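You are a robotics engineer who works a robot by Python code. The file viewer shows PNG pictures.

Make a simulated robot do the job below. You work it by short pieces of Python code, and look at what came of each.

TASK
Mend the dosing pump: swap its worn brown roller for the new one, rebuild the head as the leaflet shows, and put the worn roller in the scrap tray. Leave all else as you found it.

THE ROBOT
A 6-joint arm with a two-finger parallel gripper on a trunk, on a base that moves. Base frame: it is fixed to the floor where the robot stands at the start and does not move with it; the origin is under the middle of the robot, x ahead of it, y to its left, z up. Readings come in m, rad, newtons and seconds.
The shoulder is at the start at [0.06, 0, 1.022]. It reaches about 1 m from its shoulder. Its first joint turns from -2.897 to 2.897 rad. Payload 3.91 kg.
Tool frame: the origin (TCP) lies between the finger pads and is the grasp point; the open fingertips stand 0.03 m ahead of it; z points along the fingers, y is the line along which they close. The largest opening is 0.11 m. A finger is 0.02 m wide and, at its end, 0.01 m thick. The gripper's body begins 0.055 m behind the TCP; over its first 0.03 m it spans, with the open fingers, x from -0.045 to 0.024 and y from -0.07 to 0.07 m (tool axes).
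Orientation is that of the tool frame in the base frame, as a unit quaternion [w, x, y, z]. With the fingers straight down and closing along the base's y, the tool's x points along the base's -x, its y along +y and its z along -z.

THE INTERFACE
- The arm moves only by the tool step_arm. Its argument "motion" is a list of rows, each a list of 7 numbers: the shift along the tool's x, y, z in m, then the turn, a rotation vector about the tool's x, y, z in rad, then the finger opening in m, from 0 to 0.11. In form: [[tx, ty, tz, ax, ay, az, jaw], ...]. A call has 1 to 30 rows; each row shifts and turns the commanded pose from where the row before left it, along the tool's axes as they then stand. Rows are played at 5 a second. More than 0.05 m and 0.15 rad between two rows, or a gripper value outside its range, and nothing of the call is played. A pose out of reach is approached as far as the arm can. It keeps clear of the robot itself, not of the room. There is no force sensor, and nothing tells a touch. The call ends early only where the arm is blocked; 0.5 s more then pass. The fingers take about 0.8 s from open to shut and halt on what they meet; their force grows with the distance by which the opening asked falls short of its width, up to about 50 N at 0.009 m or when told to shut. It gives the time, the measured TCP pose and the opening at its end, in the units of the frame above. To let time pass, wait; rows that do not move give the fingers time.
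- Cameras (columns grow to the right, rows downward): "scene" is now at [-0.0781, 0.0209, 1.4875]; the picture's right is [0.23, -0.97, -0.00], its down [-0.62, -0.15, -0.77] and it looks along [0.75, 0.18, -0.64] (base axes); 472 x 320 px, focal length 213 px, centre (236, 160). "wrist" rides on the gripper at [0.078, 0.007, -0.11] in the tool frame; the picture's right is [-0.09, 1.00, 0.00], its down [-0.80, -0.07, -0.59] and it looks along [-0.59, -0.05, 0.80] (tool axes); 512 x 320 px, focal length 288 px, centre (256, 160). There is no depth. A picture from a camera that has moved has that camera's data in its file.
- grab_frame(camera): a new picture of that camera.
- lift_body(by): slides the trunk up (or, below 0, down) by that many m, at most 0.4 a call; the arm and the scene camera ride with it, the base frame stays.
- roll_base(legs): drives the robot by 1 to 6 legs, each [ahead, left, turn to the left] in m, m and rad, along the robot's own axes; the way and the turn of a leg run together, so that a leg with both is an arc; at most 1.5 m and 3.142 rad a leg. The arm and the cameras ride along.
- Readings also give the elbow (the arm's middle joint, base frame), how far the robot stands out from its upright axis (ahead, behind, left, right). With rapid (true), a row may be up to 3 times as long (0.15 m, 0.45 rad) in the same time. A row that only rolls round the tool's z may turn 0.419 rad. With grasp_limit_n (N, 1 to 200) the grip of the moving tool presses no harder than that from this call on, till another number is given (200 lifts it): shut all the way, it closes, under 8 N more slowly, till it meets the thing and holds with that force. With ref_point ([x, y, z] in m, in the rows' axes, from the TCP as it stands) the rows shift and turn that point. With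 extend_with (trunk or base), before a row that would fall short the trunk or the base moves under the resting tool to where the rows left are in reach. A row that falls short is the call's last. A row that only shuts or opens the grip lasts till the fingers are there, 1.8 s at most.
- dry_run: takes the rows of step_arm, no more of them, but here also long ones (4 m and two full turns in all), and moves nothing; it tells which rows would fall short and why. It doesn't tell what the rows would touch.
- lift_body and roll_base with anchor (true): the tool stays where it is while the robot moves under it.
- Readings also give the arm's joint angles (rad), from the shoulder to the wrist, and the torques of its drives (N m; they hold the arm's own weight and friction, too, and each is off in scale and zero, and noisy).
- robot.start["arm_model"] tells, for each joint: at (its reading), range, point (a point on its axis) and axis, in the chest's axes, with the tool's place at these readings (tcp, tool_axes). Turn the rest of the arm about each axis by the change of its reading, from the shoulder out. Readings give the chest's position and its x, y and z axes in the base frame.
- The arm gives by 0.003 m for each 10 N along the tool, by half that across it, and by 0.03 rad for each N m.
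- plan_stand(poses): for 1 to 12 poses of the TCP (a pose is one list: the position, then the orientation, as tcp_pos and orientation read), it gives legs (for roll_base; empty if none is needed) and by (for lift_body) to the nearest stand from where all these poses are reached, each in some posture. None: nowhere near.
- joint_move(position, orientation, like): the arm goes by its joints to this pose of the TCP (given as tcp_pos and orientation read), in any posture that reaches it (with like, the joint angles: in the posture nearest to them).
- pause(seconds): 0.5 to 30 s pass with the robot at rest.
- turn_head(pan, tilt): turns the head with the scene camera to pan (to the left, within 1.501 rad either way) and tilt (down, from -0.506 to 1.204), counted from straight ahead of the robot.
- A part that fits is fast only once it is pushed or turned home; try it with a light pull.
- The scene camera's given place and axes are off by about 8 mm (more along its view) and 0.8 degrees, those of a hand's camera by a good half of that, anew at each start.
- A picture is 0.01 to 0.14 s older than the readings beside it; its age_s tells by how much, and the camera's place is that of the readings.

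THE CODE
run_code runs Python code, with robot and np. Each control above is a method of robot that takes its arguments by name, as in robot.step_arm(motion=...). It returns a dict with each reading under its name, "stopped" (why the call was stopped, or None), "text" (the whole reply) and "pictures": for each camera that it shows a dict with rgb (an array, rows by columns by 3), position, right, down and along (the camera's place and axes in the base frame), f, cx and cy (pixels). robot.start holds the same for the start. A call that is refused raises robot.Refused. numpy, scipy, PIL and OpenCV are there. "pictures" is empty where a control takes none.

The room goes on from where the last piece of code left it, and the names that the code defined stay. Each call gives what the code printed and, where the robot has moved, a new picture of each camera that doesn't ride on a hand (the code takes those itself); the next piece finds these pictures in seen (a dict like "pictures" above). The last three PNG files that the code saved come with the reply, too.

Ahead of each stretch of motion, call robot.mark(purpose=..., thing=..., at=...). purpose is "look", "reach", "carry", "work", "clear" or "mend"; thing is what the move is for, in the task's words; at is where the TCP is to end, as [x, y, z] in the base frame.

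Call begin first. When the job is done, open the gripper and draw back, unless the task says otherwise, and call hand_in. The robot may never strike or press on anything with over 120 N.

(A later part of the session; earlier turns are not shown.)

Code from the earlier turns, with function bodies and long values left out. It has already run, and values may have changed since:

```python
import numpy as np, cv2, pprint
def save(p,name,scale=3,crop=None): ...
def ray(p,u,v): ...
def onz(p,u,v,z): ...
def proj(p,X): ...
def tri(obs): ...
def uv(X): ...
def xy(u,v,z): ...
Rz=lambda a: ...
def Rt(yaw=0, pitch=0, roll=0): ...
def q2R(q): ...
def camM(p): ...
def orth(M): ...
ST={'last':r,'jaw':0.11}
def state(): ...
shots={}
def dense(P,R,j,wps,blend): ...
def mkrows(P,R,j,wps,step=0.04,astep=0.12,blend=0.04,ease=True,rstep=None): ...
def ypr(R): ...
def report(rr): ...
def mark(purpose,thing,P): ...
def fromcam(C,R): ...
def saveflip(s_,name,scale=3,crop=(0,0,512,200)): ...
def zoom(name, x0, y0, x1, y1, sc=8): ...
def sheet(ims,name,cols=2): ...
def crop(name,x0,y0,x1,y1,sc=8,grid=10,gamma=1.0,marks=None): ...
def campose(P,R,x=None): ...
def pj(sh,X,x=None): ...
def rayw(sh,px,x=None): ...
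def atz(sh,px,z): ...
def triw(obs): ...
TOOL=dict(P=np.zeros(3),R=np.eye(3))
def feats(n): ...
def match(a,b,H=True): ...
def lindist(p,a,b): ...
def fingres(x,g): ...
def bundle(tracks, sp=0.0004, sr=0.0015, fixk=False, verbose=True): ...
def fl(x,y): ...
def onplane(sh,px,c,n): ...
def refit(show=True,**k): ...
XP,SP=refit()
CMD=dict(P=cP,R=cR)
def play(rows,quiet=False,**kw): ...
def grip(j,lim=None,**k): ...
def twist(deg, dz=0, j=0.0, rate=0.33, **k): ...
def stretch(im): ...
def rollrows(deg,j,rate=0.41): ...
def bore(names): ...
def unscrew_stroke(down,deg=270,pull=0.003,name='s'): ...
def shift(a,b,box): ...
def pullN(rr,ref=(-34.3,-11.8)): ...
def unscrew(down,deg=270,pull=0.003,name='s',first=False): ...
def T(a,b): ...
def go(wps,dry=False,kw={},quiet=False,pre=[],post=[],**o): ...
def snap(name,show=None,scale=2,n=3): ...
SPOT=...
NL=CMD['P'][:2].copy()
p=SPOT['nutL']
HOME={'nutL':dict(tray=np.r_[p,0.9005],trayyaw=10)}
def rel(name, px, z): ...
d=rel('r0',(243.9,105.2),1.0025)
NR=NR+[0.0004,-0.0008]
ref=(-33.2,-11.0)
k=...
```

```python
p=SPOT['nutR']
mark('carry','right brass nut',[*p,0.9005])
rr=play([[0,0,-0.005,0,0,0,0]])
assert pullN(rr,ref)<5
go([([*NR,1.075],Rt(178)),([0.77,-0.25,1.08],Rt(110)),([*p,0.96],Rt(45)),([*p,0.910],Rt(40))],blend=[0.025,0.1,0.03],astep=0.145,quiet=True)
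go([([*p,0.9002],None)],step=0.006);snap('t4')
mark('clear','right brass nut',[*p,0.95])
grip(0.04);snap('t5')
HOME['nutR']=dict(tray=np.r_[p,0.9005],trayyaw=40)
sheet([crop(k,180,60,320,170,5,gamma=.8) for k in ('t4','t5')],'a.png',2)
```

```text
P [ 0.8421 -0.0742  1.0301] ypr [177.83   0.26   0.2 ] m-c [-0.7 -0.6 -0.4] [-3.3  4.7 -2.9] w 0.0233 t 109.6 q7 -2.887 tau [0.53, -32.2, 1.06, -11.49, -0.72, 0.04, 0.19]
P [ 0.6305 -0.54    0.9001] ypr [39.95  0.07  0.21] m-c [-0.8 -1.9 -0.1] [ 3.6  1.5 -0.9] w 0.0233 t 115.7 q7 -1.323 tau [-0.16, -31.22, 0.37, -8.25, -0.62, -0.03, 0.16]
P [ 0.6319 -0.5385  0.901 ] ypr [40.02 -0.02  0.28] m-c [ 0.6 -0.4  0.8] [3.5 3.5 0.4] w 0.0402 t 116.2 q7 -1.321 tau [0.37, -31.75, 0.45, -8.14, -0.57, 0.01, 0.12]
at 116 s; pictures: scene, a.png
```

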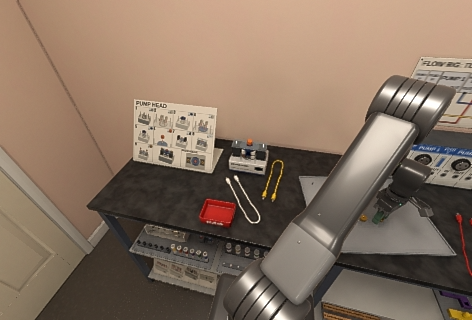

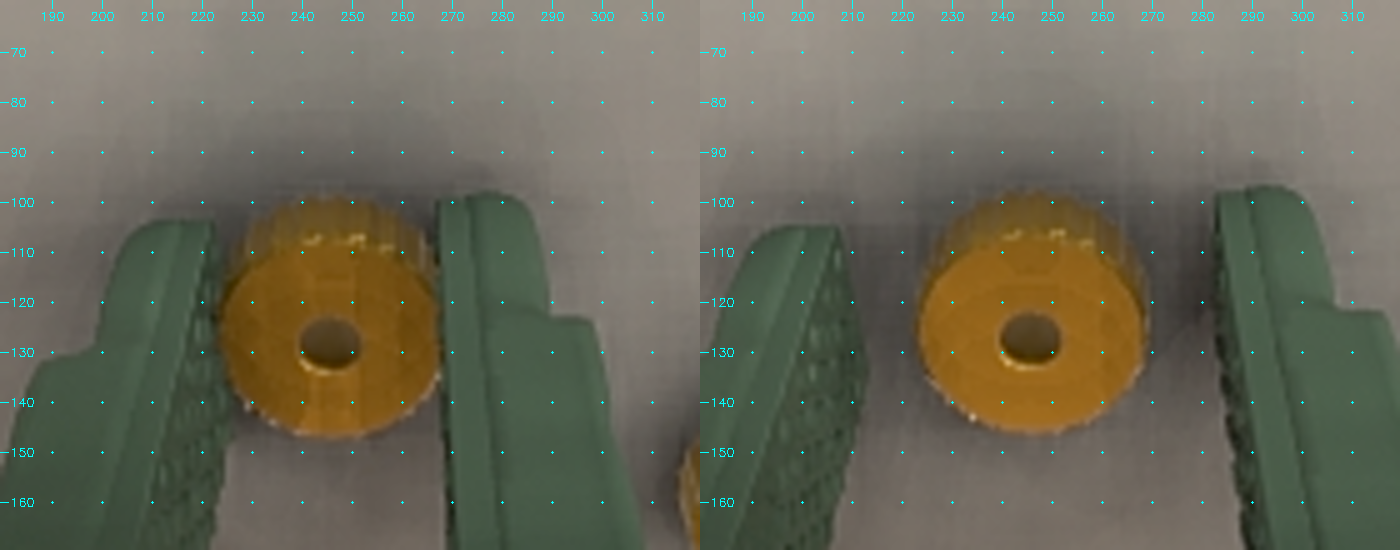

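```python
PC0=(NL+NR)/2;PY=-1.25;print(PC0)
def PP(a,b):  # pump frame (a: away from the robot, b: to the left) -> bench frame
    c,s=np.cos(np.radians(PY)),np.sin(np.radians(PY));return PC0+np.array([a*c-b*s,a*s+b*c])
g=PP(0,0.0)
mark('reach','clear cover',[*g,1.009])
go([([*p,0.97],None),([0.77,-0.2,1.08],Rt(70),0.07),([*g,1.075],Rt(90+PY),0.072),([*g,1.045],Rt(90+PY))],blend=[0.04,0.08,0.02],astep=0.145)
snap('c0')
def circ(c,z,r,n=48):
    a=np.linspace(0,2*np.pi,n+1);return np.stack([c[0]+r*np.cos(a),c[1]+r*np.sin(a),np.full(n+1,z)],1)
def rect(a0,a1,b0,b1,z): return np.array([[*PP(a,b),z] for a,b in [(a0,b0),(a1,b0),(a1,b1),(a0,b1),(a0,b0)]])
sheet([crop('c0',130,0,370,195,6,gamma=.8,marks=[pj('c0',m) for m in [circ(PC0,1.0055,.011),rect(-.027,.027,-.077,.077,.9858),circ(NR,.995,.003),circ(NL,.995,.003)]+[[*PP(a,b),.9757] for a in(-.0212,.0212) for b in (-.0212,.0212)]])],'a.png',1)
```

```text
[ 0.8444 -0.0108]
P [ 0.8455 -0.0112  1.0443] ypr [88.75 -0.12  0.36] m-c [ 1.1 -0.4 -0.7] [-2.   6.2  0.1] w 0.0724 t 121.5 q7 -1.243 tau [-0.49, -33.65, 0.81, -10.89, -0.78, -0.03, 0.16]
at 121 s; pictures: scene, a.png
```

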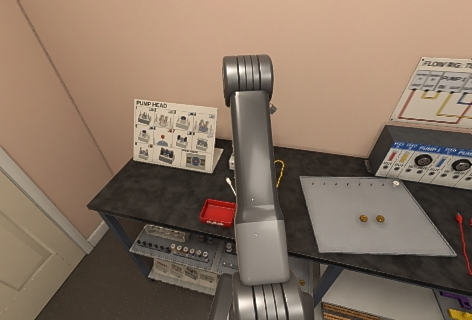

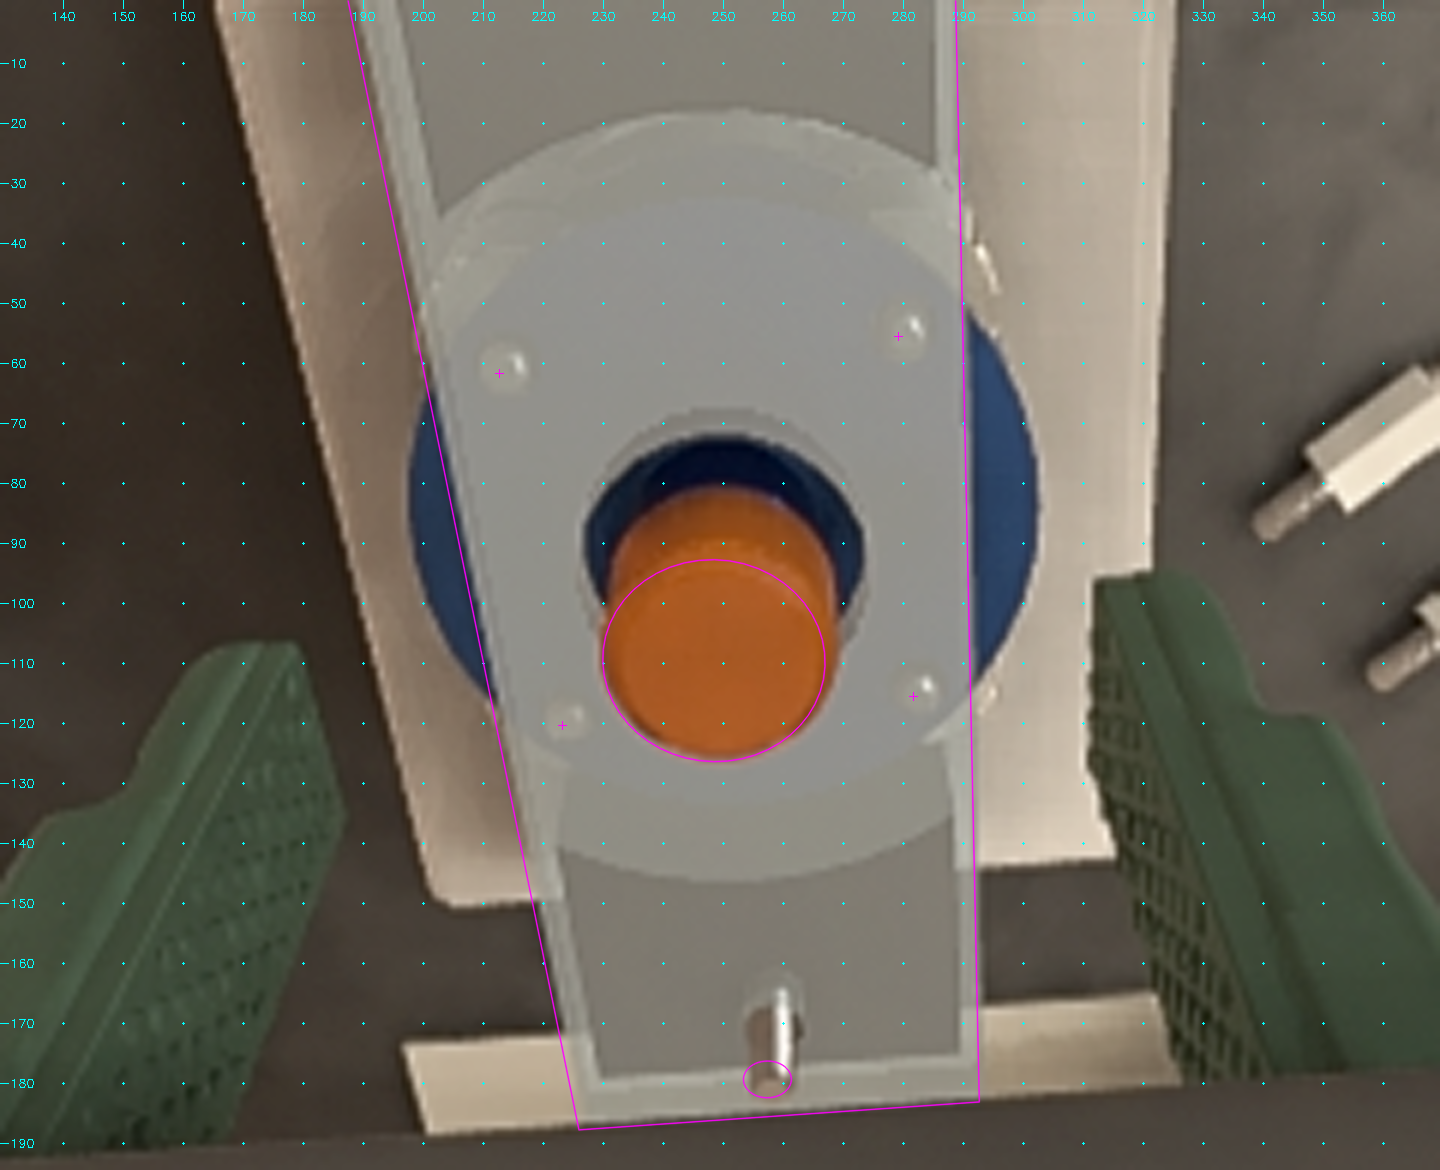

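```python
go([([*g,1.009],None,0.068)],step=0.015,post=[[0,0,0,0,0,0,0]],kw=dict(grasp_limit_n=30));snap('c1')
p=SPOT['cover']
mark('carry','clear cover',[*p,0.897])
go([([*g,1.034],None)],step=0.008);snap('c2')
sheet([crop(k,150,0,350,195,4,gamma=.8) for k in ('c1','c2')],'a.png',2)
```

```text
P [ 0.8456 -0.0129  1.0085] ypr [88.73  0.09  0.12] m-c [ 1.2 -2.1 -0.5] [ 1.7  2.1 -0.4] w 0.053 t 123.5 q7 -1.244 tau [-0.27, -33.66, 0.88, -12.08, -0.91, -0.1, 0.2]
P [ 0.8446 -0.0119  1.0345] ypr [88.77  0.07  0.43] m-c [ 0.2 -1.1  0.5] [1.3 7.5 0.3] w 0.053 t 124.9 q7 -1.244 tau [-0.19, -34.32, 0.49, -11.74, -0.84, 0.0, 0.22]
at 125 s; pictures: scene, a.png
```

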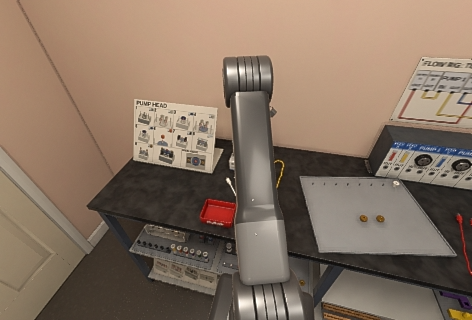

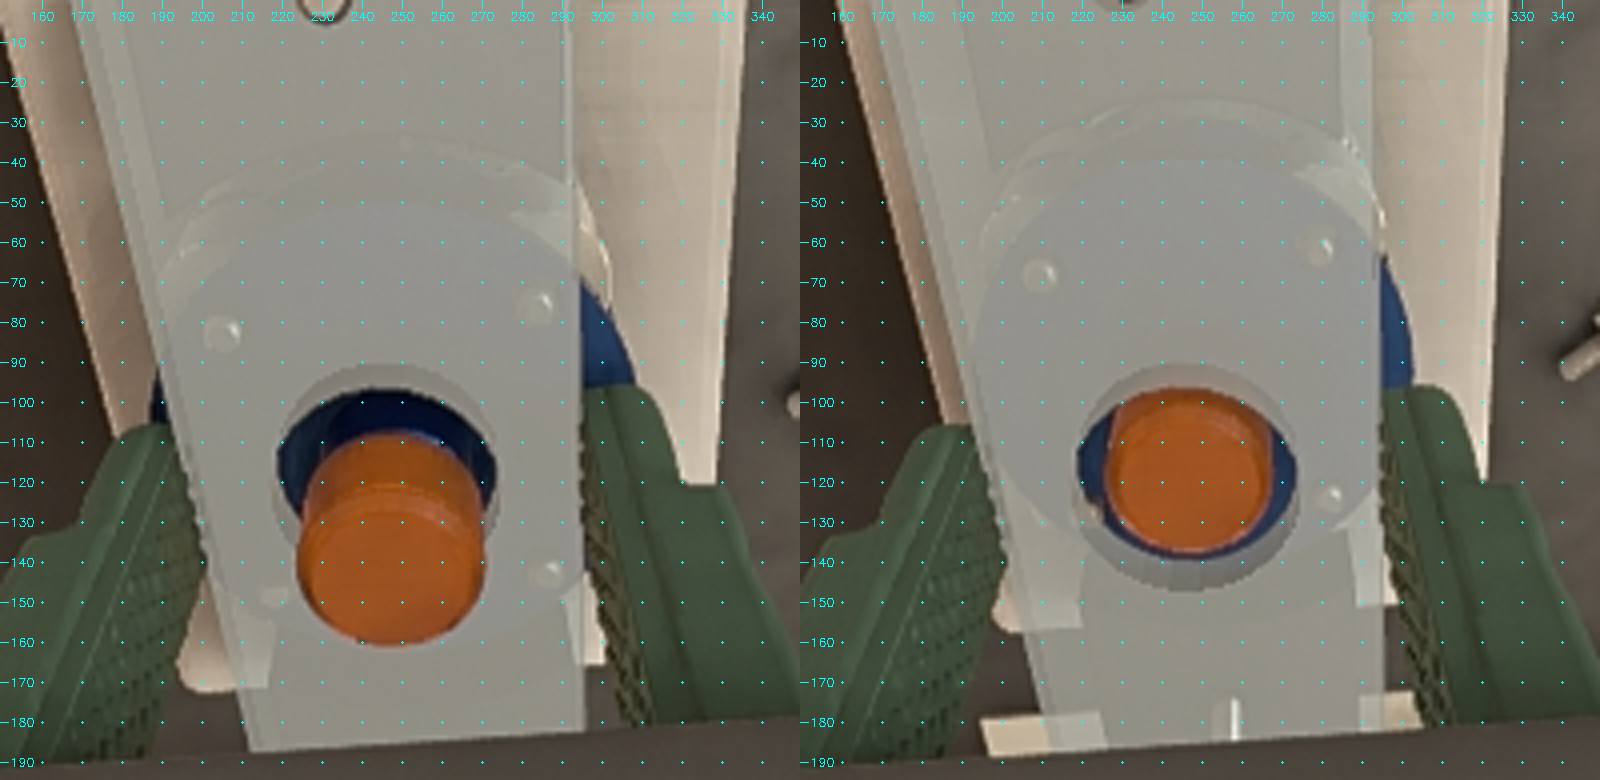

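```python
HOME['cover']=dict(pump=np.r_[g,1.009],pumpyaw=90+PY,tray=np.r_[p,0.897],trayyaw=100.6)
go([([*g,1.08],None),([0.72,-0.2,1.08],Rt(95)),([*p,0.97],Rt(100.6)),([*p,0.908],None)],blend=[0.03,0.1,0.04],quiet=True)
go([([*p,0.8965],None)],step=0.006);snap('c3')
mark('clear','clear cover',[*p,0.95])
grip(0.068);snap('c4')
sheet([crop(k,150,0,350,195,4,gamma=.8) for k in ('c3','c4')],'a.png',2)
```

```text
P [ 0.5421 -0.4145  0.8978] ypr [100.39   0.12   0.38] m-c [ 0.4 -2.   1.3] [ 0.8  6.8 -3.6] w 0.053 t 130.5 q7 -2.253 tau [0.45, -24.91, 0.6, -4.71, -0.34, 0.03, 0.24]
P [ 0.5416 -0.4148  0.8981] ypr [100.45   0.24  -0.21] m-c [-0.1 -2.3  1.6] [ 4.7 -2.9 -2.6] w 0.0681 t 131.1 q7 -2.267 tau [-0.2, -25.1, 0.88, -4.14, -0.34, 0.1, 0.23]
at 131 s; pictures: scene, a.png
```

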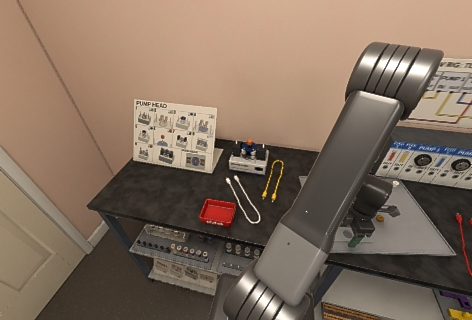

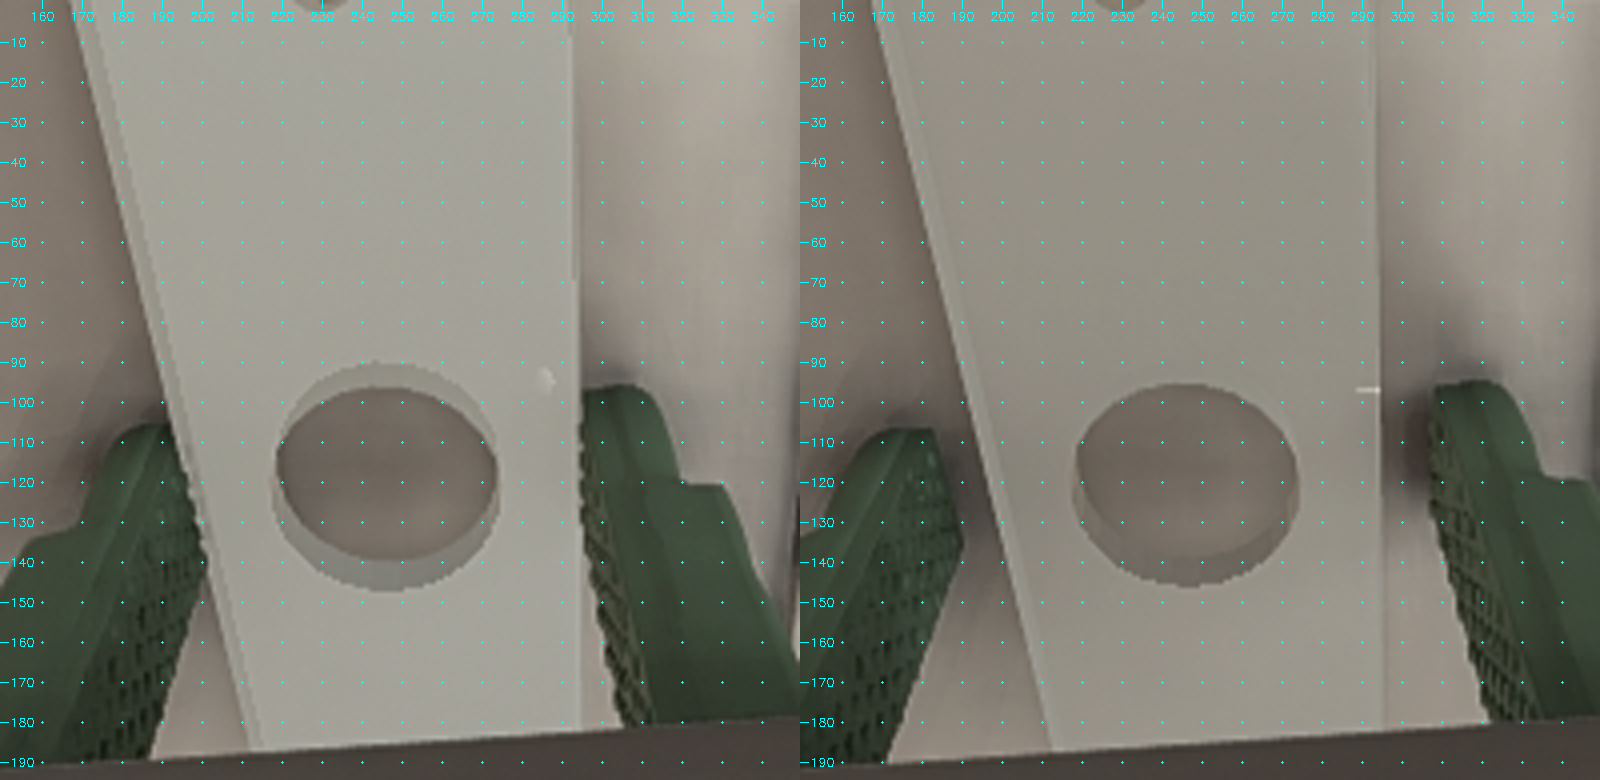

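```python
g=PP(0,0.059)
mark('reach','left black block',[*g,0.9825])
go([([*p,0.97],None),([0.75,-0.1,1.08],Rt(93)),([*g,1.075],Rt(90+PY)),([*g,1.045],None)],blend=[0.04,0.08,0.02])
snap('b0')
def pinmarks(z=.9757): return [[*PP(a,b),z] for a in(-.0212,.0212) for b in (-.0212,.0212)]
sheet([crop('b0',130,0,370,195,6,gamma=.7,marks=[pj('b0',m) for m in [circ(PC0,1.0055,.011),rect(-.025,.025,.0375,.075,.9775),circ(NL,.995,.003)]+pinmarks()])],'a.png',1)
```

```text
P [0.8484 0.0473 1.046 ] ypr [88.69  0.33  0.08] m-c [ 2.7 -0.9  1. ] [ 5.8  1.2 -1.1] w 0.0681 t 135.8 q7 -1.161 tau [0.92, -33.85, 0.38, -12.88, -0.79, 0.02, 0.21]
at 136 s; pictures: scene, a.png
```

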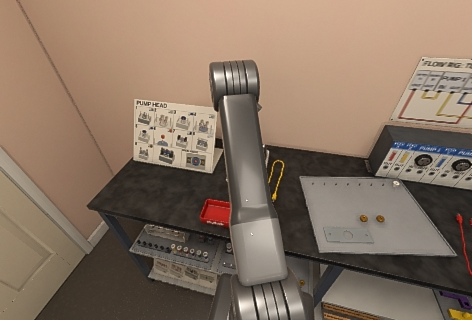

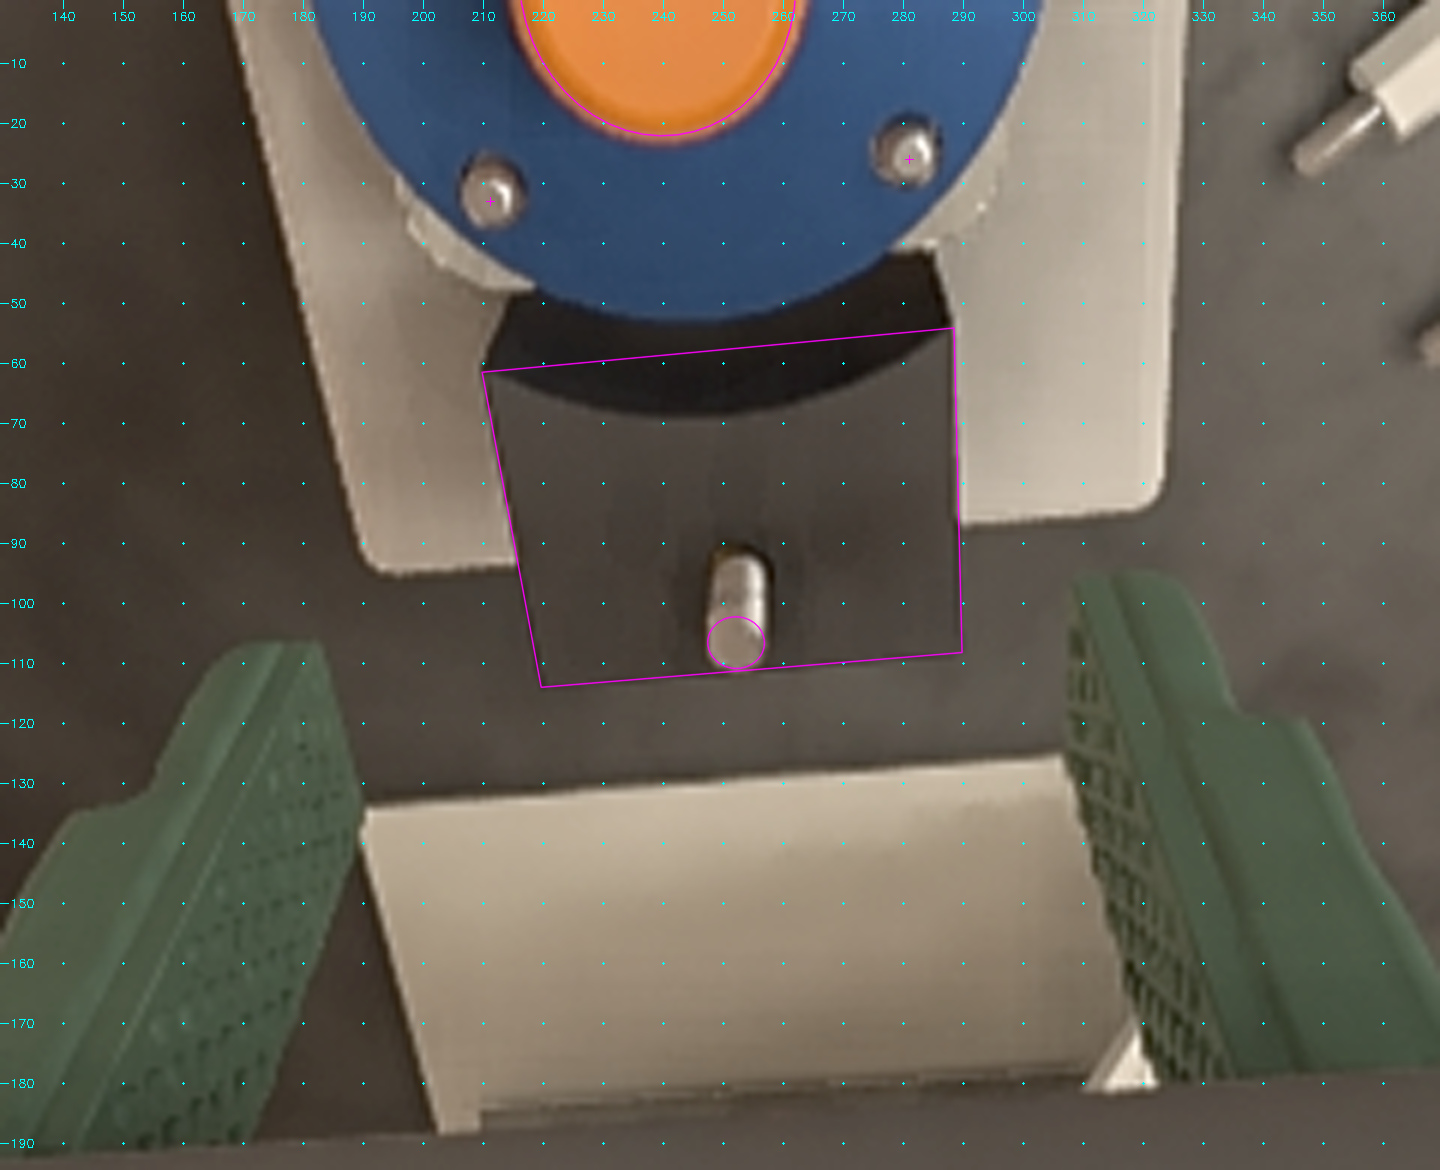

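```python
go([([*g,0.9835],None,0.064)],step=0.02,post=[[0,0,0,0,0,0,0]],kw=dict(grasp_limit_n=30));snap('b1')
p=SPOT['shoeL']
mark('carry','left black block',[*p,0.928])
rr=go([([*g,0.9915],None)],step=0.008);print(pullN(rr))
assert pullN(rr)<9
go([([*g,1.072],None)],step=0.02);snap('b2')
sheet([crop(k,150,0,350,195,4,gamma=.7) for k in ('b1','b2')],'a.png',2)
```

```text
P [0.8466 0.0473 0.9828] ypr [88.65 -0.05  0.18] m-c [ 0.9 -0.9 -0.7] [-0.7  3.2 -1.7] w 0.0502 t 138.5 q7 -1.159 tau [-0.07, -35.16, 0.86, -10.82, -0.74, -0.81, 0.22]
P [0.8451 0.0483 0.9918] ypr [88.77  0.    0.09] m-c [-0.5  0.1  0.3] [0.1 1.5 0.4] w 0.0502 t 139.5 q7 -1.159 tau [-0.14, -35.74, 1.08, -11.82, -0.89, 0.13, 0.31]
1.6091336467427855
P [0.8449 0.0469 1.0718] ypr [88.77  0.08  0.1 ] m-c [-0.7 -1.3 -0.2] [1.4 1.7 0.4] w 0.0502 t 141.1 q7 -1.159 tau [0.53, -34.92, 0.6, -13.35, -0.83, 0.13, 0.14]
at 141 s; pictures: scene, a.png
```

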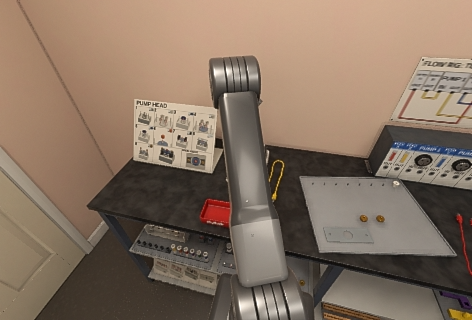

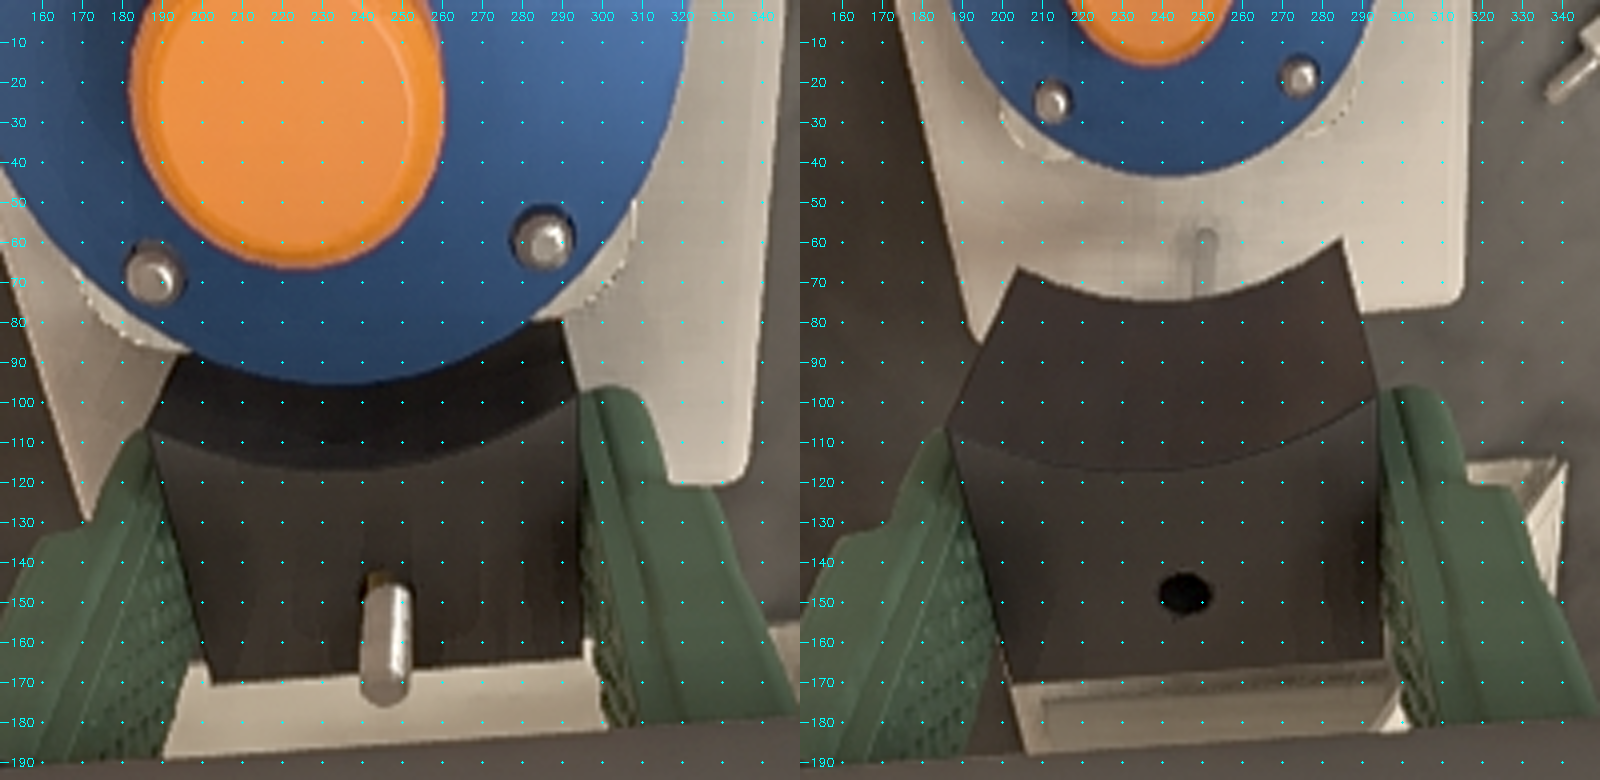

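```python
HOME['shoeL']=dict(pump=np.r_[g,0.9835],pumpyaw=90+PY,tray=np.r_[p,0.927],trayyaw=100.6)
go([([*g,1.10],None),([0.70,-0.15,1.09],Rt(95)),([*p,1.0],Rt(100.6)),([*p,0.938],None)],blend=[0.025,0.1,0.04],quiet=True)
go([([*p,0.9268],None)],step=0.006);snap('b3')
mark('clear','left black block',[*p,0.99])
grip(0.064);snap('b4')
g=PP(0,-0.059)
mark('reach','right black block',[*g,0.9835])
go([([*p,1.01],None),([0.75,-0.18,1.08],Rt(93)),([*g,1.07],Rt(90+PY)),([*g,1.04],None)],blend=[0.04,0.08,0.02])
snap('d0')
sheet([crop(k,150,0,350,195,4,gamma=.7) for k in ('b3','b4')],'a.png',2)
sheet([crop('d0',130,0,370,195,5,gamma=.7,marks=[pj('d0',m) for m in [circ(PC0,1.0055,.011),rect(-.025,.025,-.0375,-.075,.9775),circ(NR,.995,.003)]+pinmarks()])],'b.png',1)
```

```text
P [ 0.5948 -0.3425  0.9266] ypr [100.72   0.05   0.16] m-c [ 0.3 -1.  -0.2] [0.4 2.9 2. ] w 0.0502 t 146.5 q7 -2.061 tau [-0.45, -25.47, 1.26, -4.75, -0.43, -0.08, 0.15]
P [ 0.5948 -0.3417  0.9253] ypr [100.68   0.11   0.11] m-c [ 0.2 -0.2 -1.5] [1.6 2.3 1.4] w 0.0641 t 147.0 q7 -2.061 tau [0.26, -23.78, 0.91, -5.89, -0.32, 0.09, 0.17]
P [ 0.8427 -0.071   1.042 ] ypr [89.09 -0.02  0.1 ] m-c [-0.4 -1.2  2. ] [-0.2  1.7  6. ] w 0.0641 t 151.0 q7 -1.333 tau [0.51, -32.45, 0.84, -11.47, -0.68, 0.06, 0.21]
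at 151 s; pictures: scene, a.png, b.png
```

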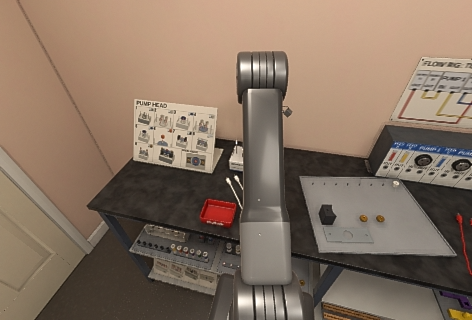

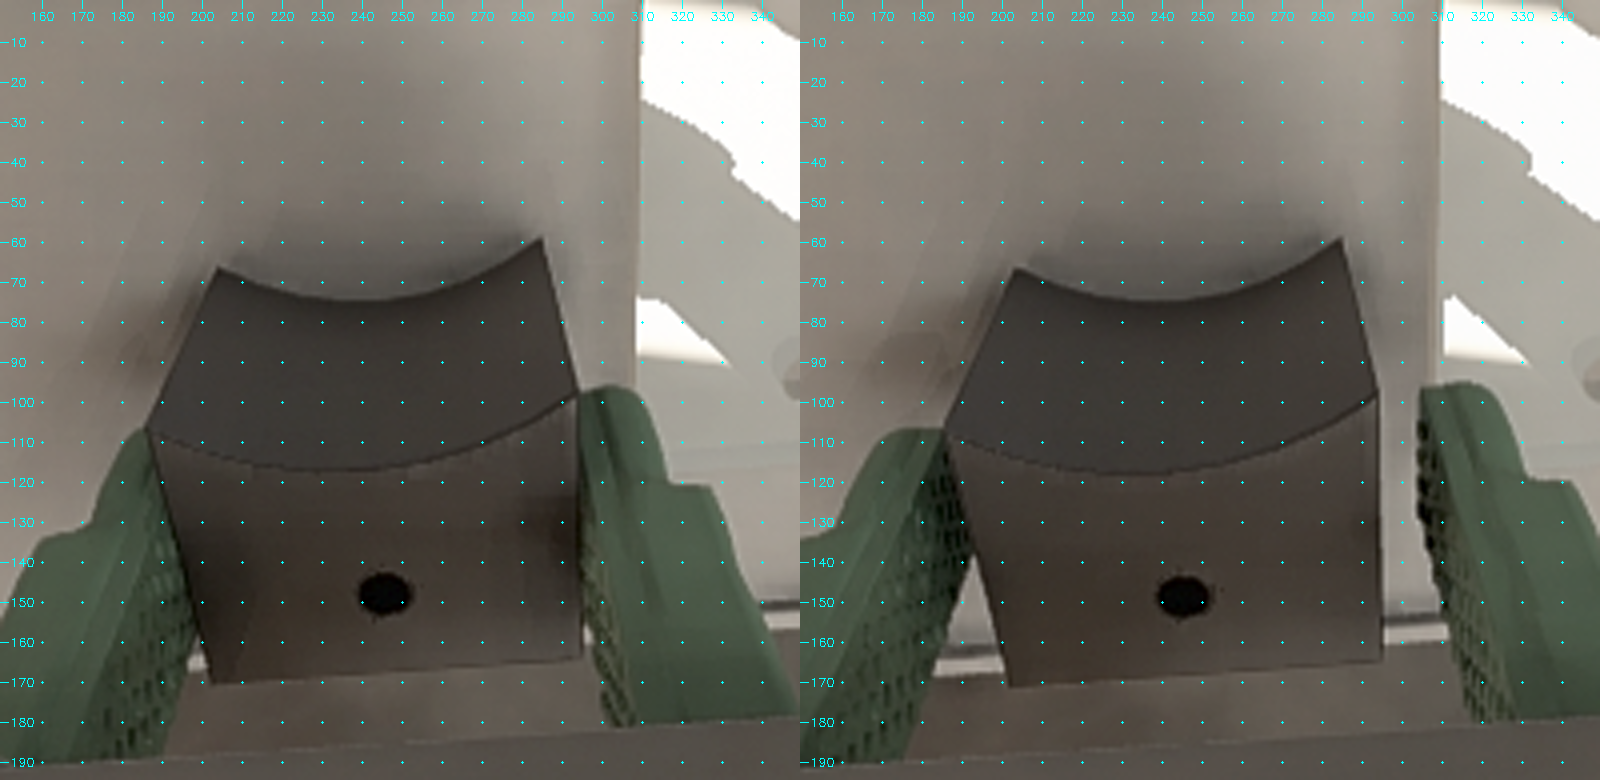

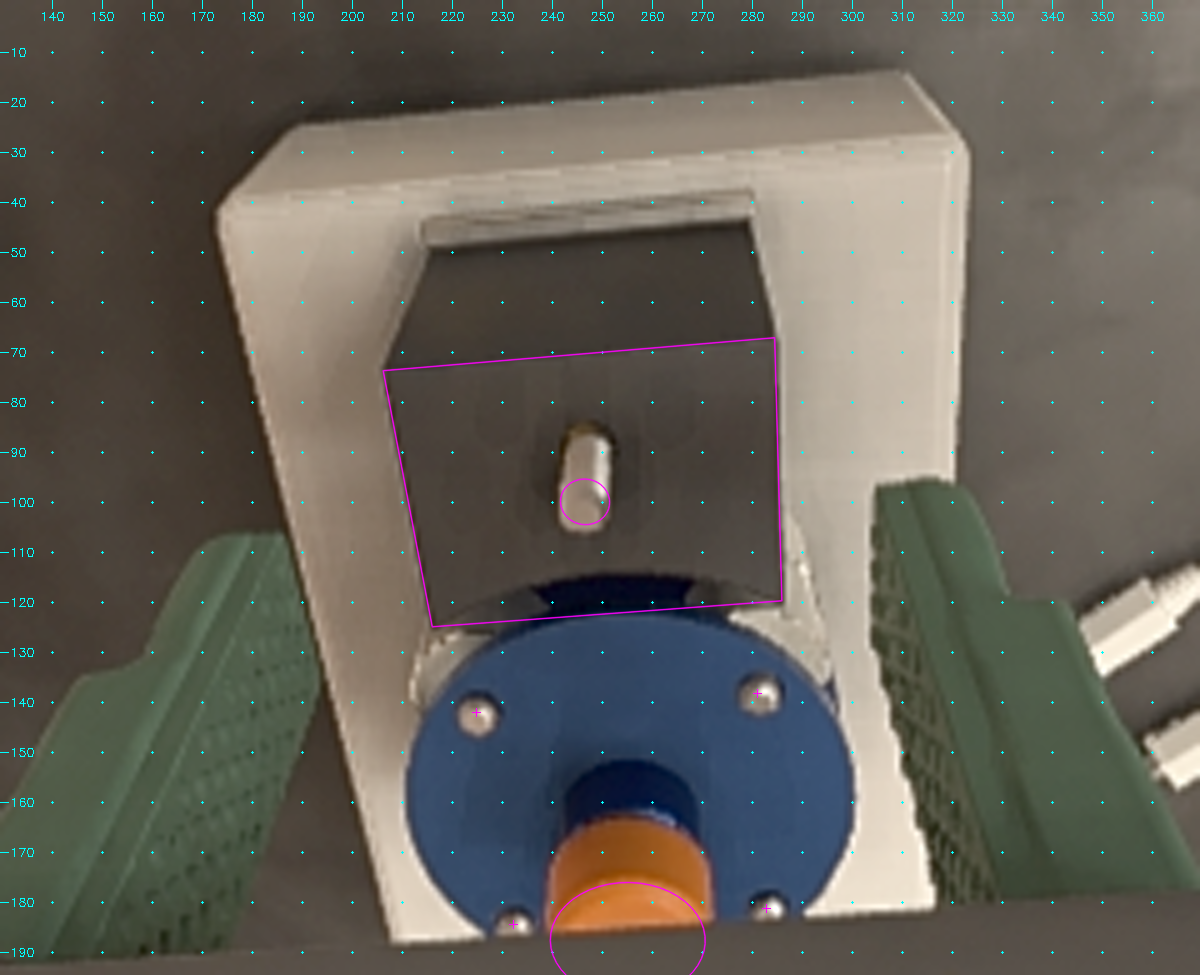

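```python
go([([*g,0.9835],None,0.064)],step=0.02,post=[[0,0,0,0,0,0,0]],kw=dict(grasp_limit_n=30));snap('d1')
p=SPOT['shoeR']
mark('carry','right black block',[*p,0.927])
rr=go([([*g,1.072],None)],step=0.018);snap('d2')
assert abs(rr['width']-0.05)<0.003 and pullN(rr)<8
HOME['shoeR']=dict(pump=np.r_[g,0.9835],pumpyaw=90+PY,tray=np.r_[p,0.927],trayyaw=100.6)
go([([*g,1.095],None),([0.72,-0.24,1.085],Rt(95)),([*p,1.03],Rt(100.6)),([*p,0.938],None)],blend=[0.02,0.1,0.035],quiet=True)
go([([*p,0.927],None)],step=0.006);snap('d3')
mark('clear','right black block',[*p,0.99])
grip(0.064);snap('d4')
sheet([crop(k,150,0,350,195,4,gamma=.7) for k in ('d1','d2','d3','d4')],'a.png',2)
```

```text
P [ 0.8437 -0.0709  0.9835] ypr [88.69  0.01  0.05] m-c [ 0.6 -1.1 -0. ] [ 0.3  0.8 -1. ] w 0.0502 t 153.4 q7 -1.326 tau [0.02, -32.54, 0.7, -10.69, -0.57, -0.23, 0.16]
P [ 0.8433 -0.0715  1.0718] ypr [88.67 -0.18  0.05] m-c [ 0.2 -1.7 -0.2] [-3.1  1.  -1.4] w 0.0502 t 155.1 q7 -1.328 tau [-0.43, -33.62, 0.3, -11.83, -0.72, 0.03, 0.26]
P [ 0.6087 -0.4114  0.9266] ypr [100.28   0.19   0.01] m-c [ 1.3 -1.1 -0.4] [ 3.2  0.8 -5.6] w 0.0502 t 160.1 q7 -2.194 tau [0.62, -23.27, 0.78, -5.82, -0.4, -0.11, 0.18]
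P [ 0.608  -0.4124  0.9261] ypr [100.91   0.3   -0.09] m-c [ 0.6 -2.  -0.9] [ 5.5 -0.5  5.4] w 0.064 t 160.9 q7 -2.203 tau [-0.19, -26.23, 0.44, -7.29, -0.41, 0.01, 0.17]
at 161 s; pictures: scene, a.png
```

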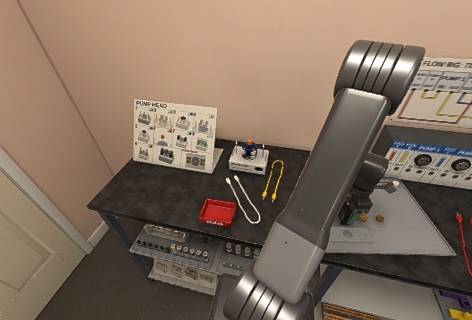

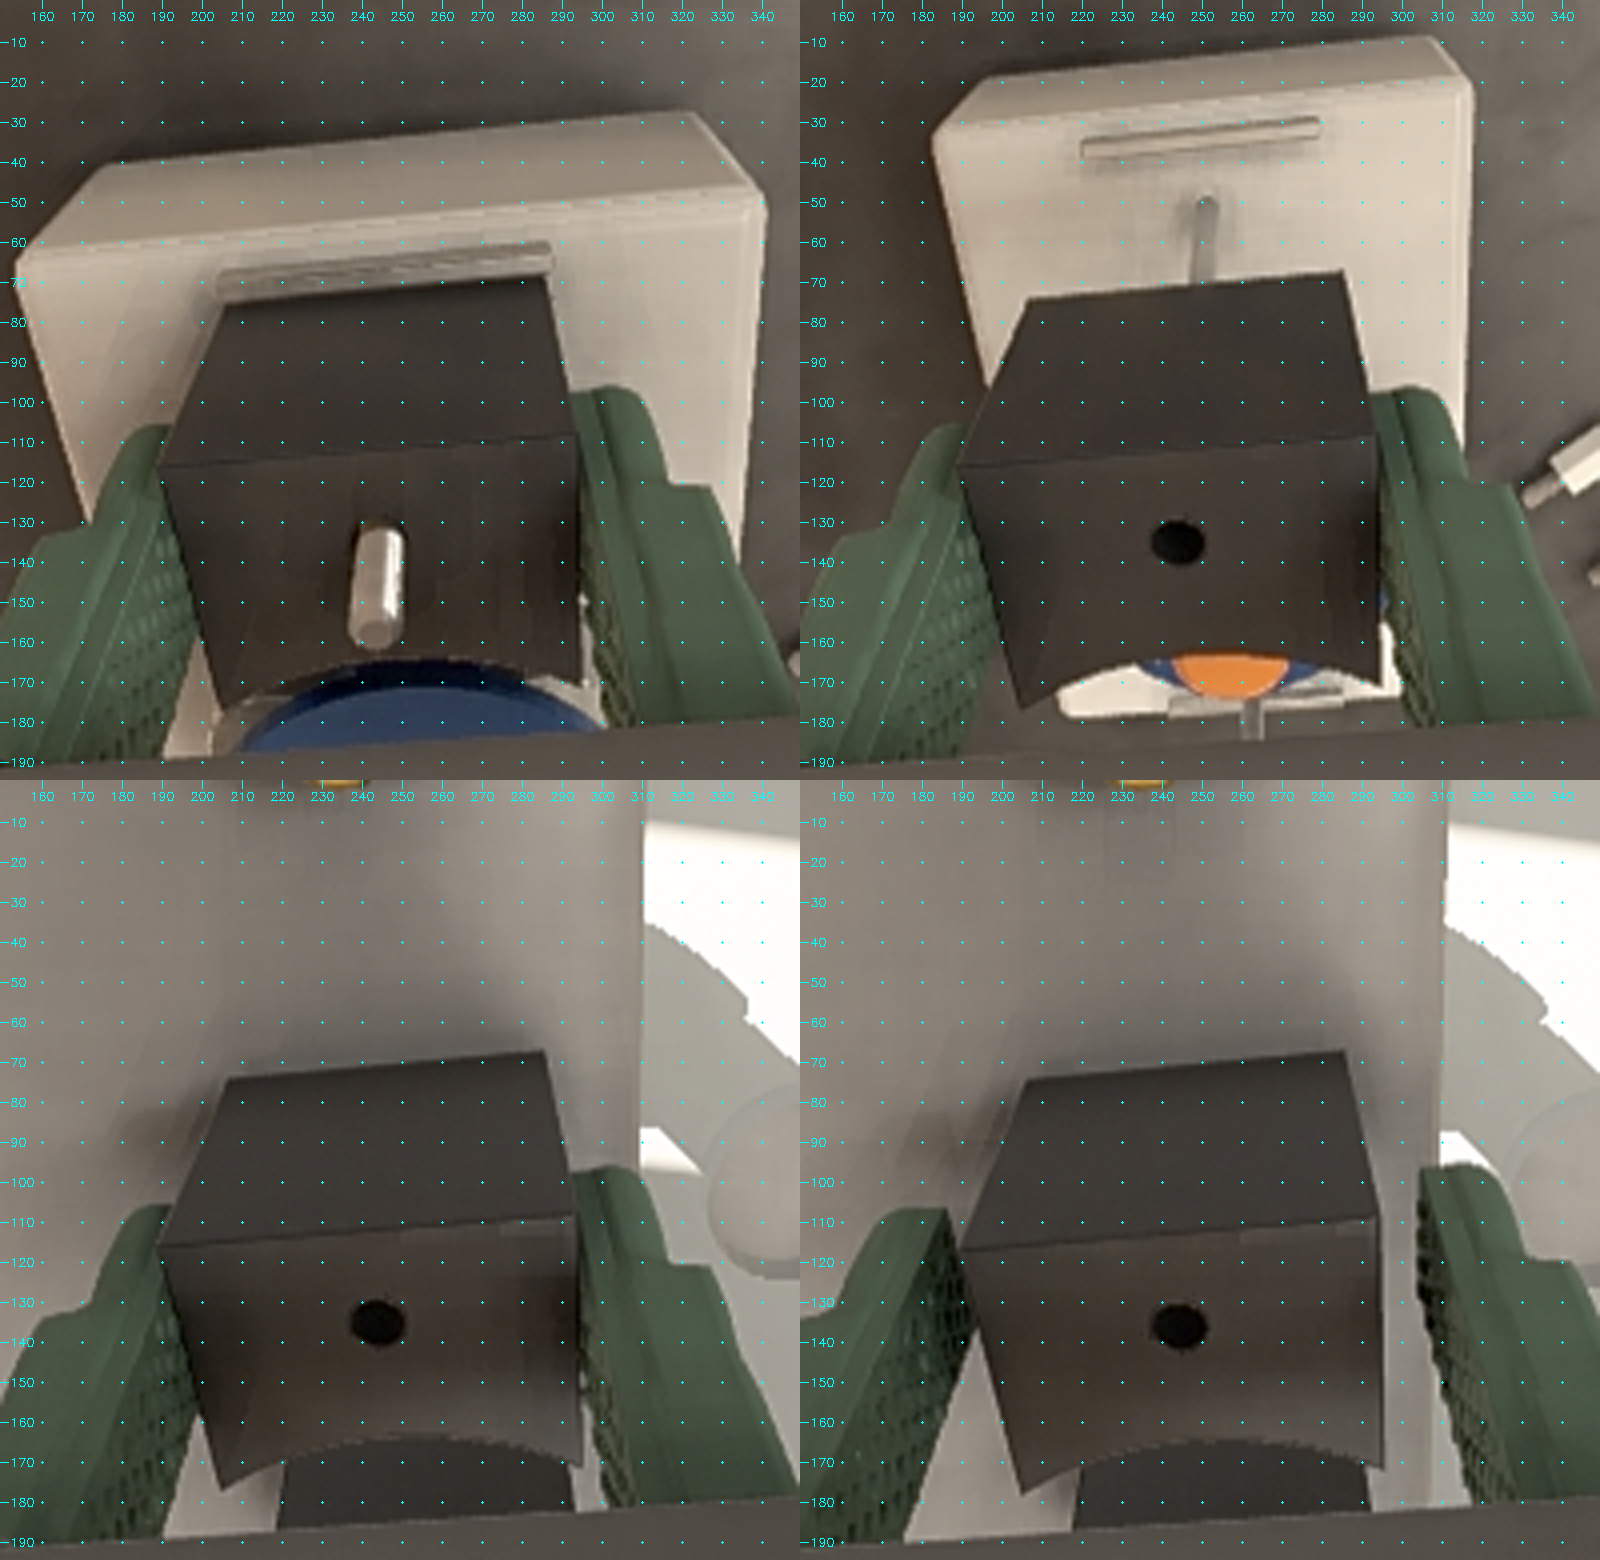

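```python
def atu(sh,px,u):
    o,d=rayw(sh,px);return o+d*(u-o[0])/d[0]
pAf=SP['pA']
for nm,px,u in [('cap bottom',(250.5,103),.8447-.0113),('cap top edge',(251,117.5),.8447-.0113),('disc1 bottom',(250,65.5),.8447-.036),('disc1 top',(250,70.5),.8447-.036),('disc2 bottom',(250,42.5),.8447-.036),('disc2 top',(250,47.5),.8447-.036),('plate bottom',(250,18.7),.8447-.036),('plate top',(249,25.5),.8447-.036),
   ('rollU bottom',(225,50.7),.8234-.011),('rollU top',(225,69.3),.8234-.011),('rollL bottom',(224.5,29),.8234-.011),('rollL top',(225,46.5),.8234-.011)]:
    print(nm,atu(pAf,px,u))
g=PC0.copy()
mark('reach','orange cap',[*g,1.0205])
go([([*p,1.01],None),([0.75,-0.18,1.08],Rt(93),0.04),([*g,1.08],Rt(90+PY)),([*g,1.05],None)],blend=[0.04,0.08,0.02])
snap('e0')
sheet([crop('e0',130,0,370,195,5,gamma=.7,marks=[pj('e0',m) for m in [circ(PC0,1.0055,.011),circ(PC0,.975,.036),circ(NL,.995,.003)]+pinmarks()])],'a.png',1)
```

```text
cap bottom [ 0.8334 -0.0115  0.9904]
cap top edge [ 0.8334 -0.0117  1.0045]
disc1 bottom [ 0.8087 -0.0108  0.9698]
disc1 top [ 0.8087 -0.011   0.9746]
disc2 bottom [ 0.8087 -0.0098  0.9471]
disc2 top [ 0.8087 -0.01    0.9521]
plate bottom [ 0.8087 -0.0087  0.9221]
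plate top [ 0.8087 -0.0098  0.9294]
rollU bottom [ 0.8124 -0.0312  0.9515]
rollU top [ 0.8124 -0.0315  0.9699]
rollL bottom [ 0.8124 -0.0312  0.9288]
rollL top [ 0.8124 -0.0311  0.9472]
P [ 0.8439 -0.013   1.0501] ypr [88.85  0.24  0.18] m-c [-0.5 -2.2  0.1] [4.2 3.  1.7] w 0.0402 t 165.2 q7 -1.246 tau [-0.04, -33.42, 0.4, -11.45, -0.64, -0.15, 0.19]
at 165 s; pictures: scene, a.png
```

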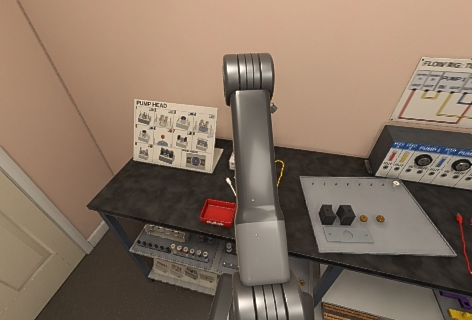

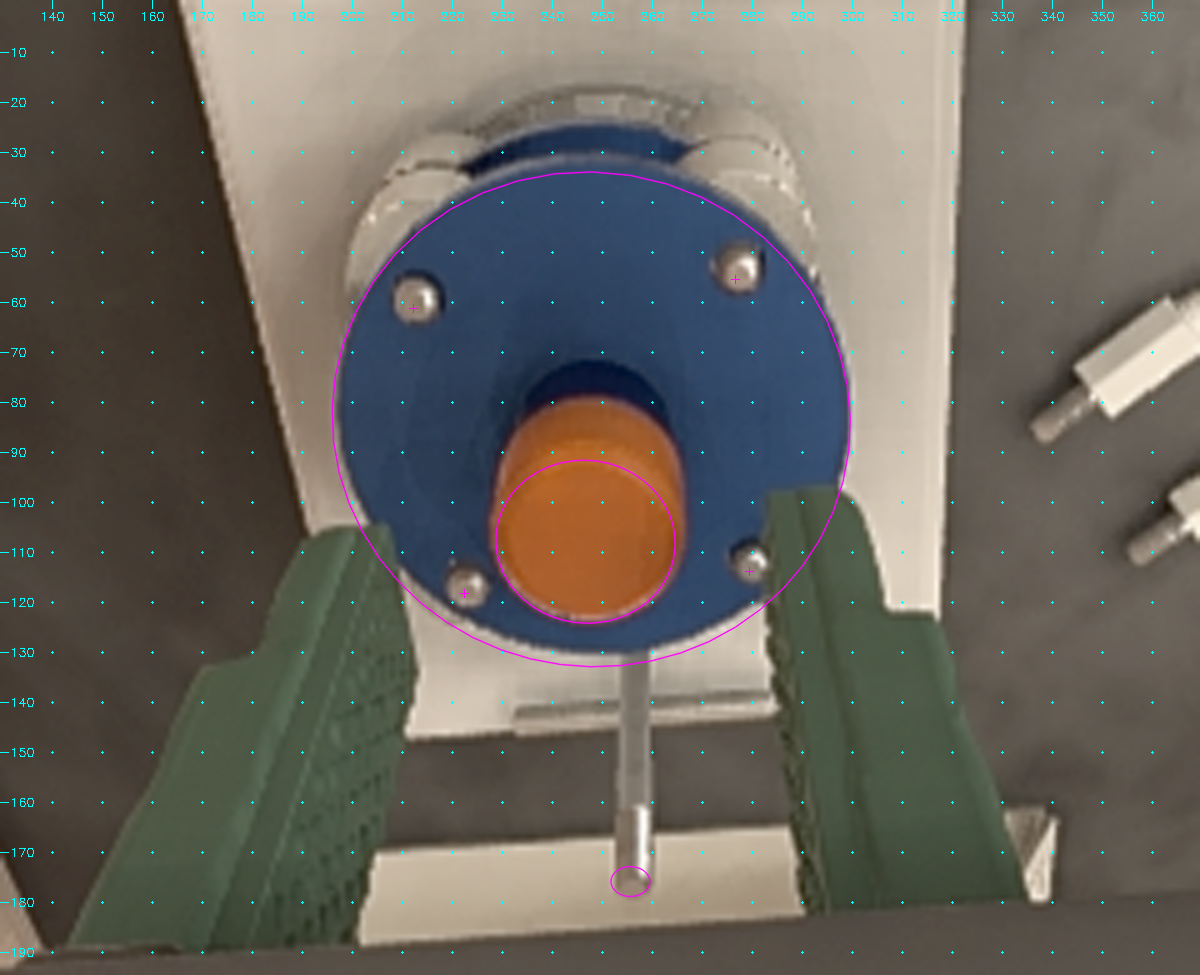

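```python
go([([*g,1.022],None,0.036)],step=0.015,post=[[0,0,0,0,0,0,0]],kw=dict(grasp_limit_n=40));snap('e1')
mark('work','orange cap',[*g,1.045])
rr=go([([*g,1.026],None)],step=0.002,ease=False);print(pullN(rr,(-33.5,-11.3)));snap('e2')
sheet([crop(k,170,30,330,180,5,gamma=.7) for k in ('e1','e2')],'a.png',2)
```

```text
P [ 0.844  -0.0112  1.022 ] ypr [88.83  0.1   0.3 ] m-c [-0.4 -0.4 -0. ] [1.8 5.3 1.4] w 0.0227 t 167.2 q7 -1.244 tau [0.06, -34.78, 0.58, -13.5, -0.79, -1.52, 0.12]
P [ 0.8446 -0.0136  1.0261] ypr [88.8   0.13  0.29] m-c [ 0.2 -2.8  0.1] [2.4 5.  0.9] w 0.0227 t 168.0 q7 -1.244 tau [-0.4, -34.79, 0.62, -13.64, -0.82, -0.51, 0.19]
3.001007387508394
at 168 s; pictures: scene, a.png
```

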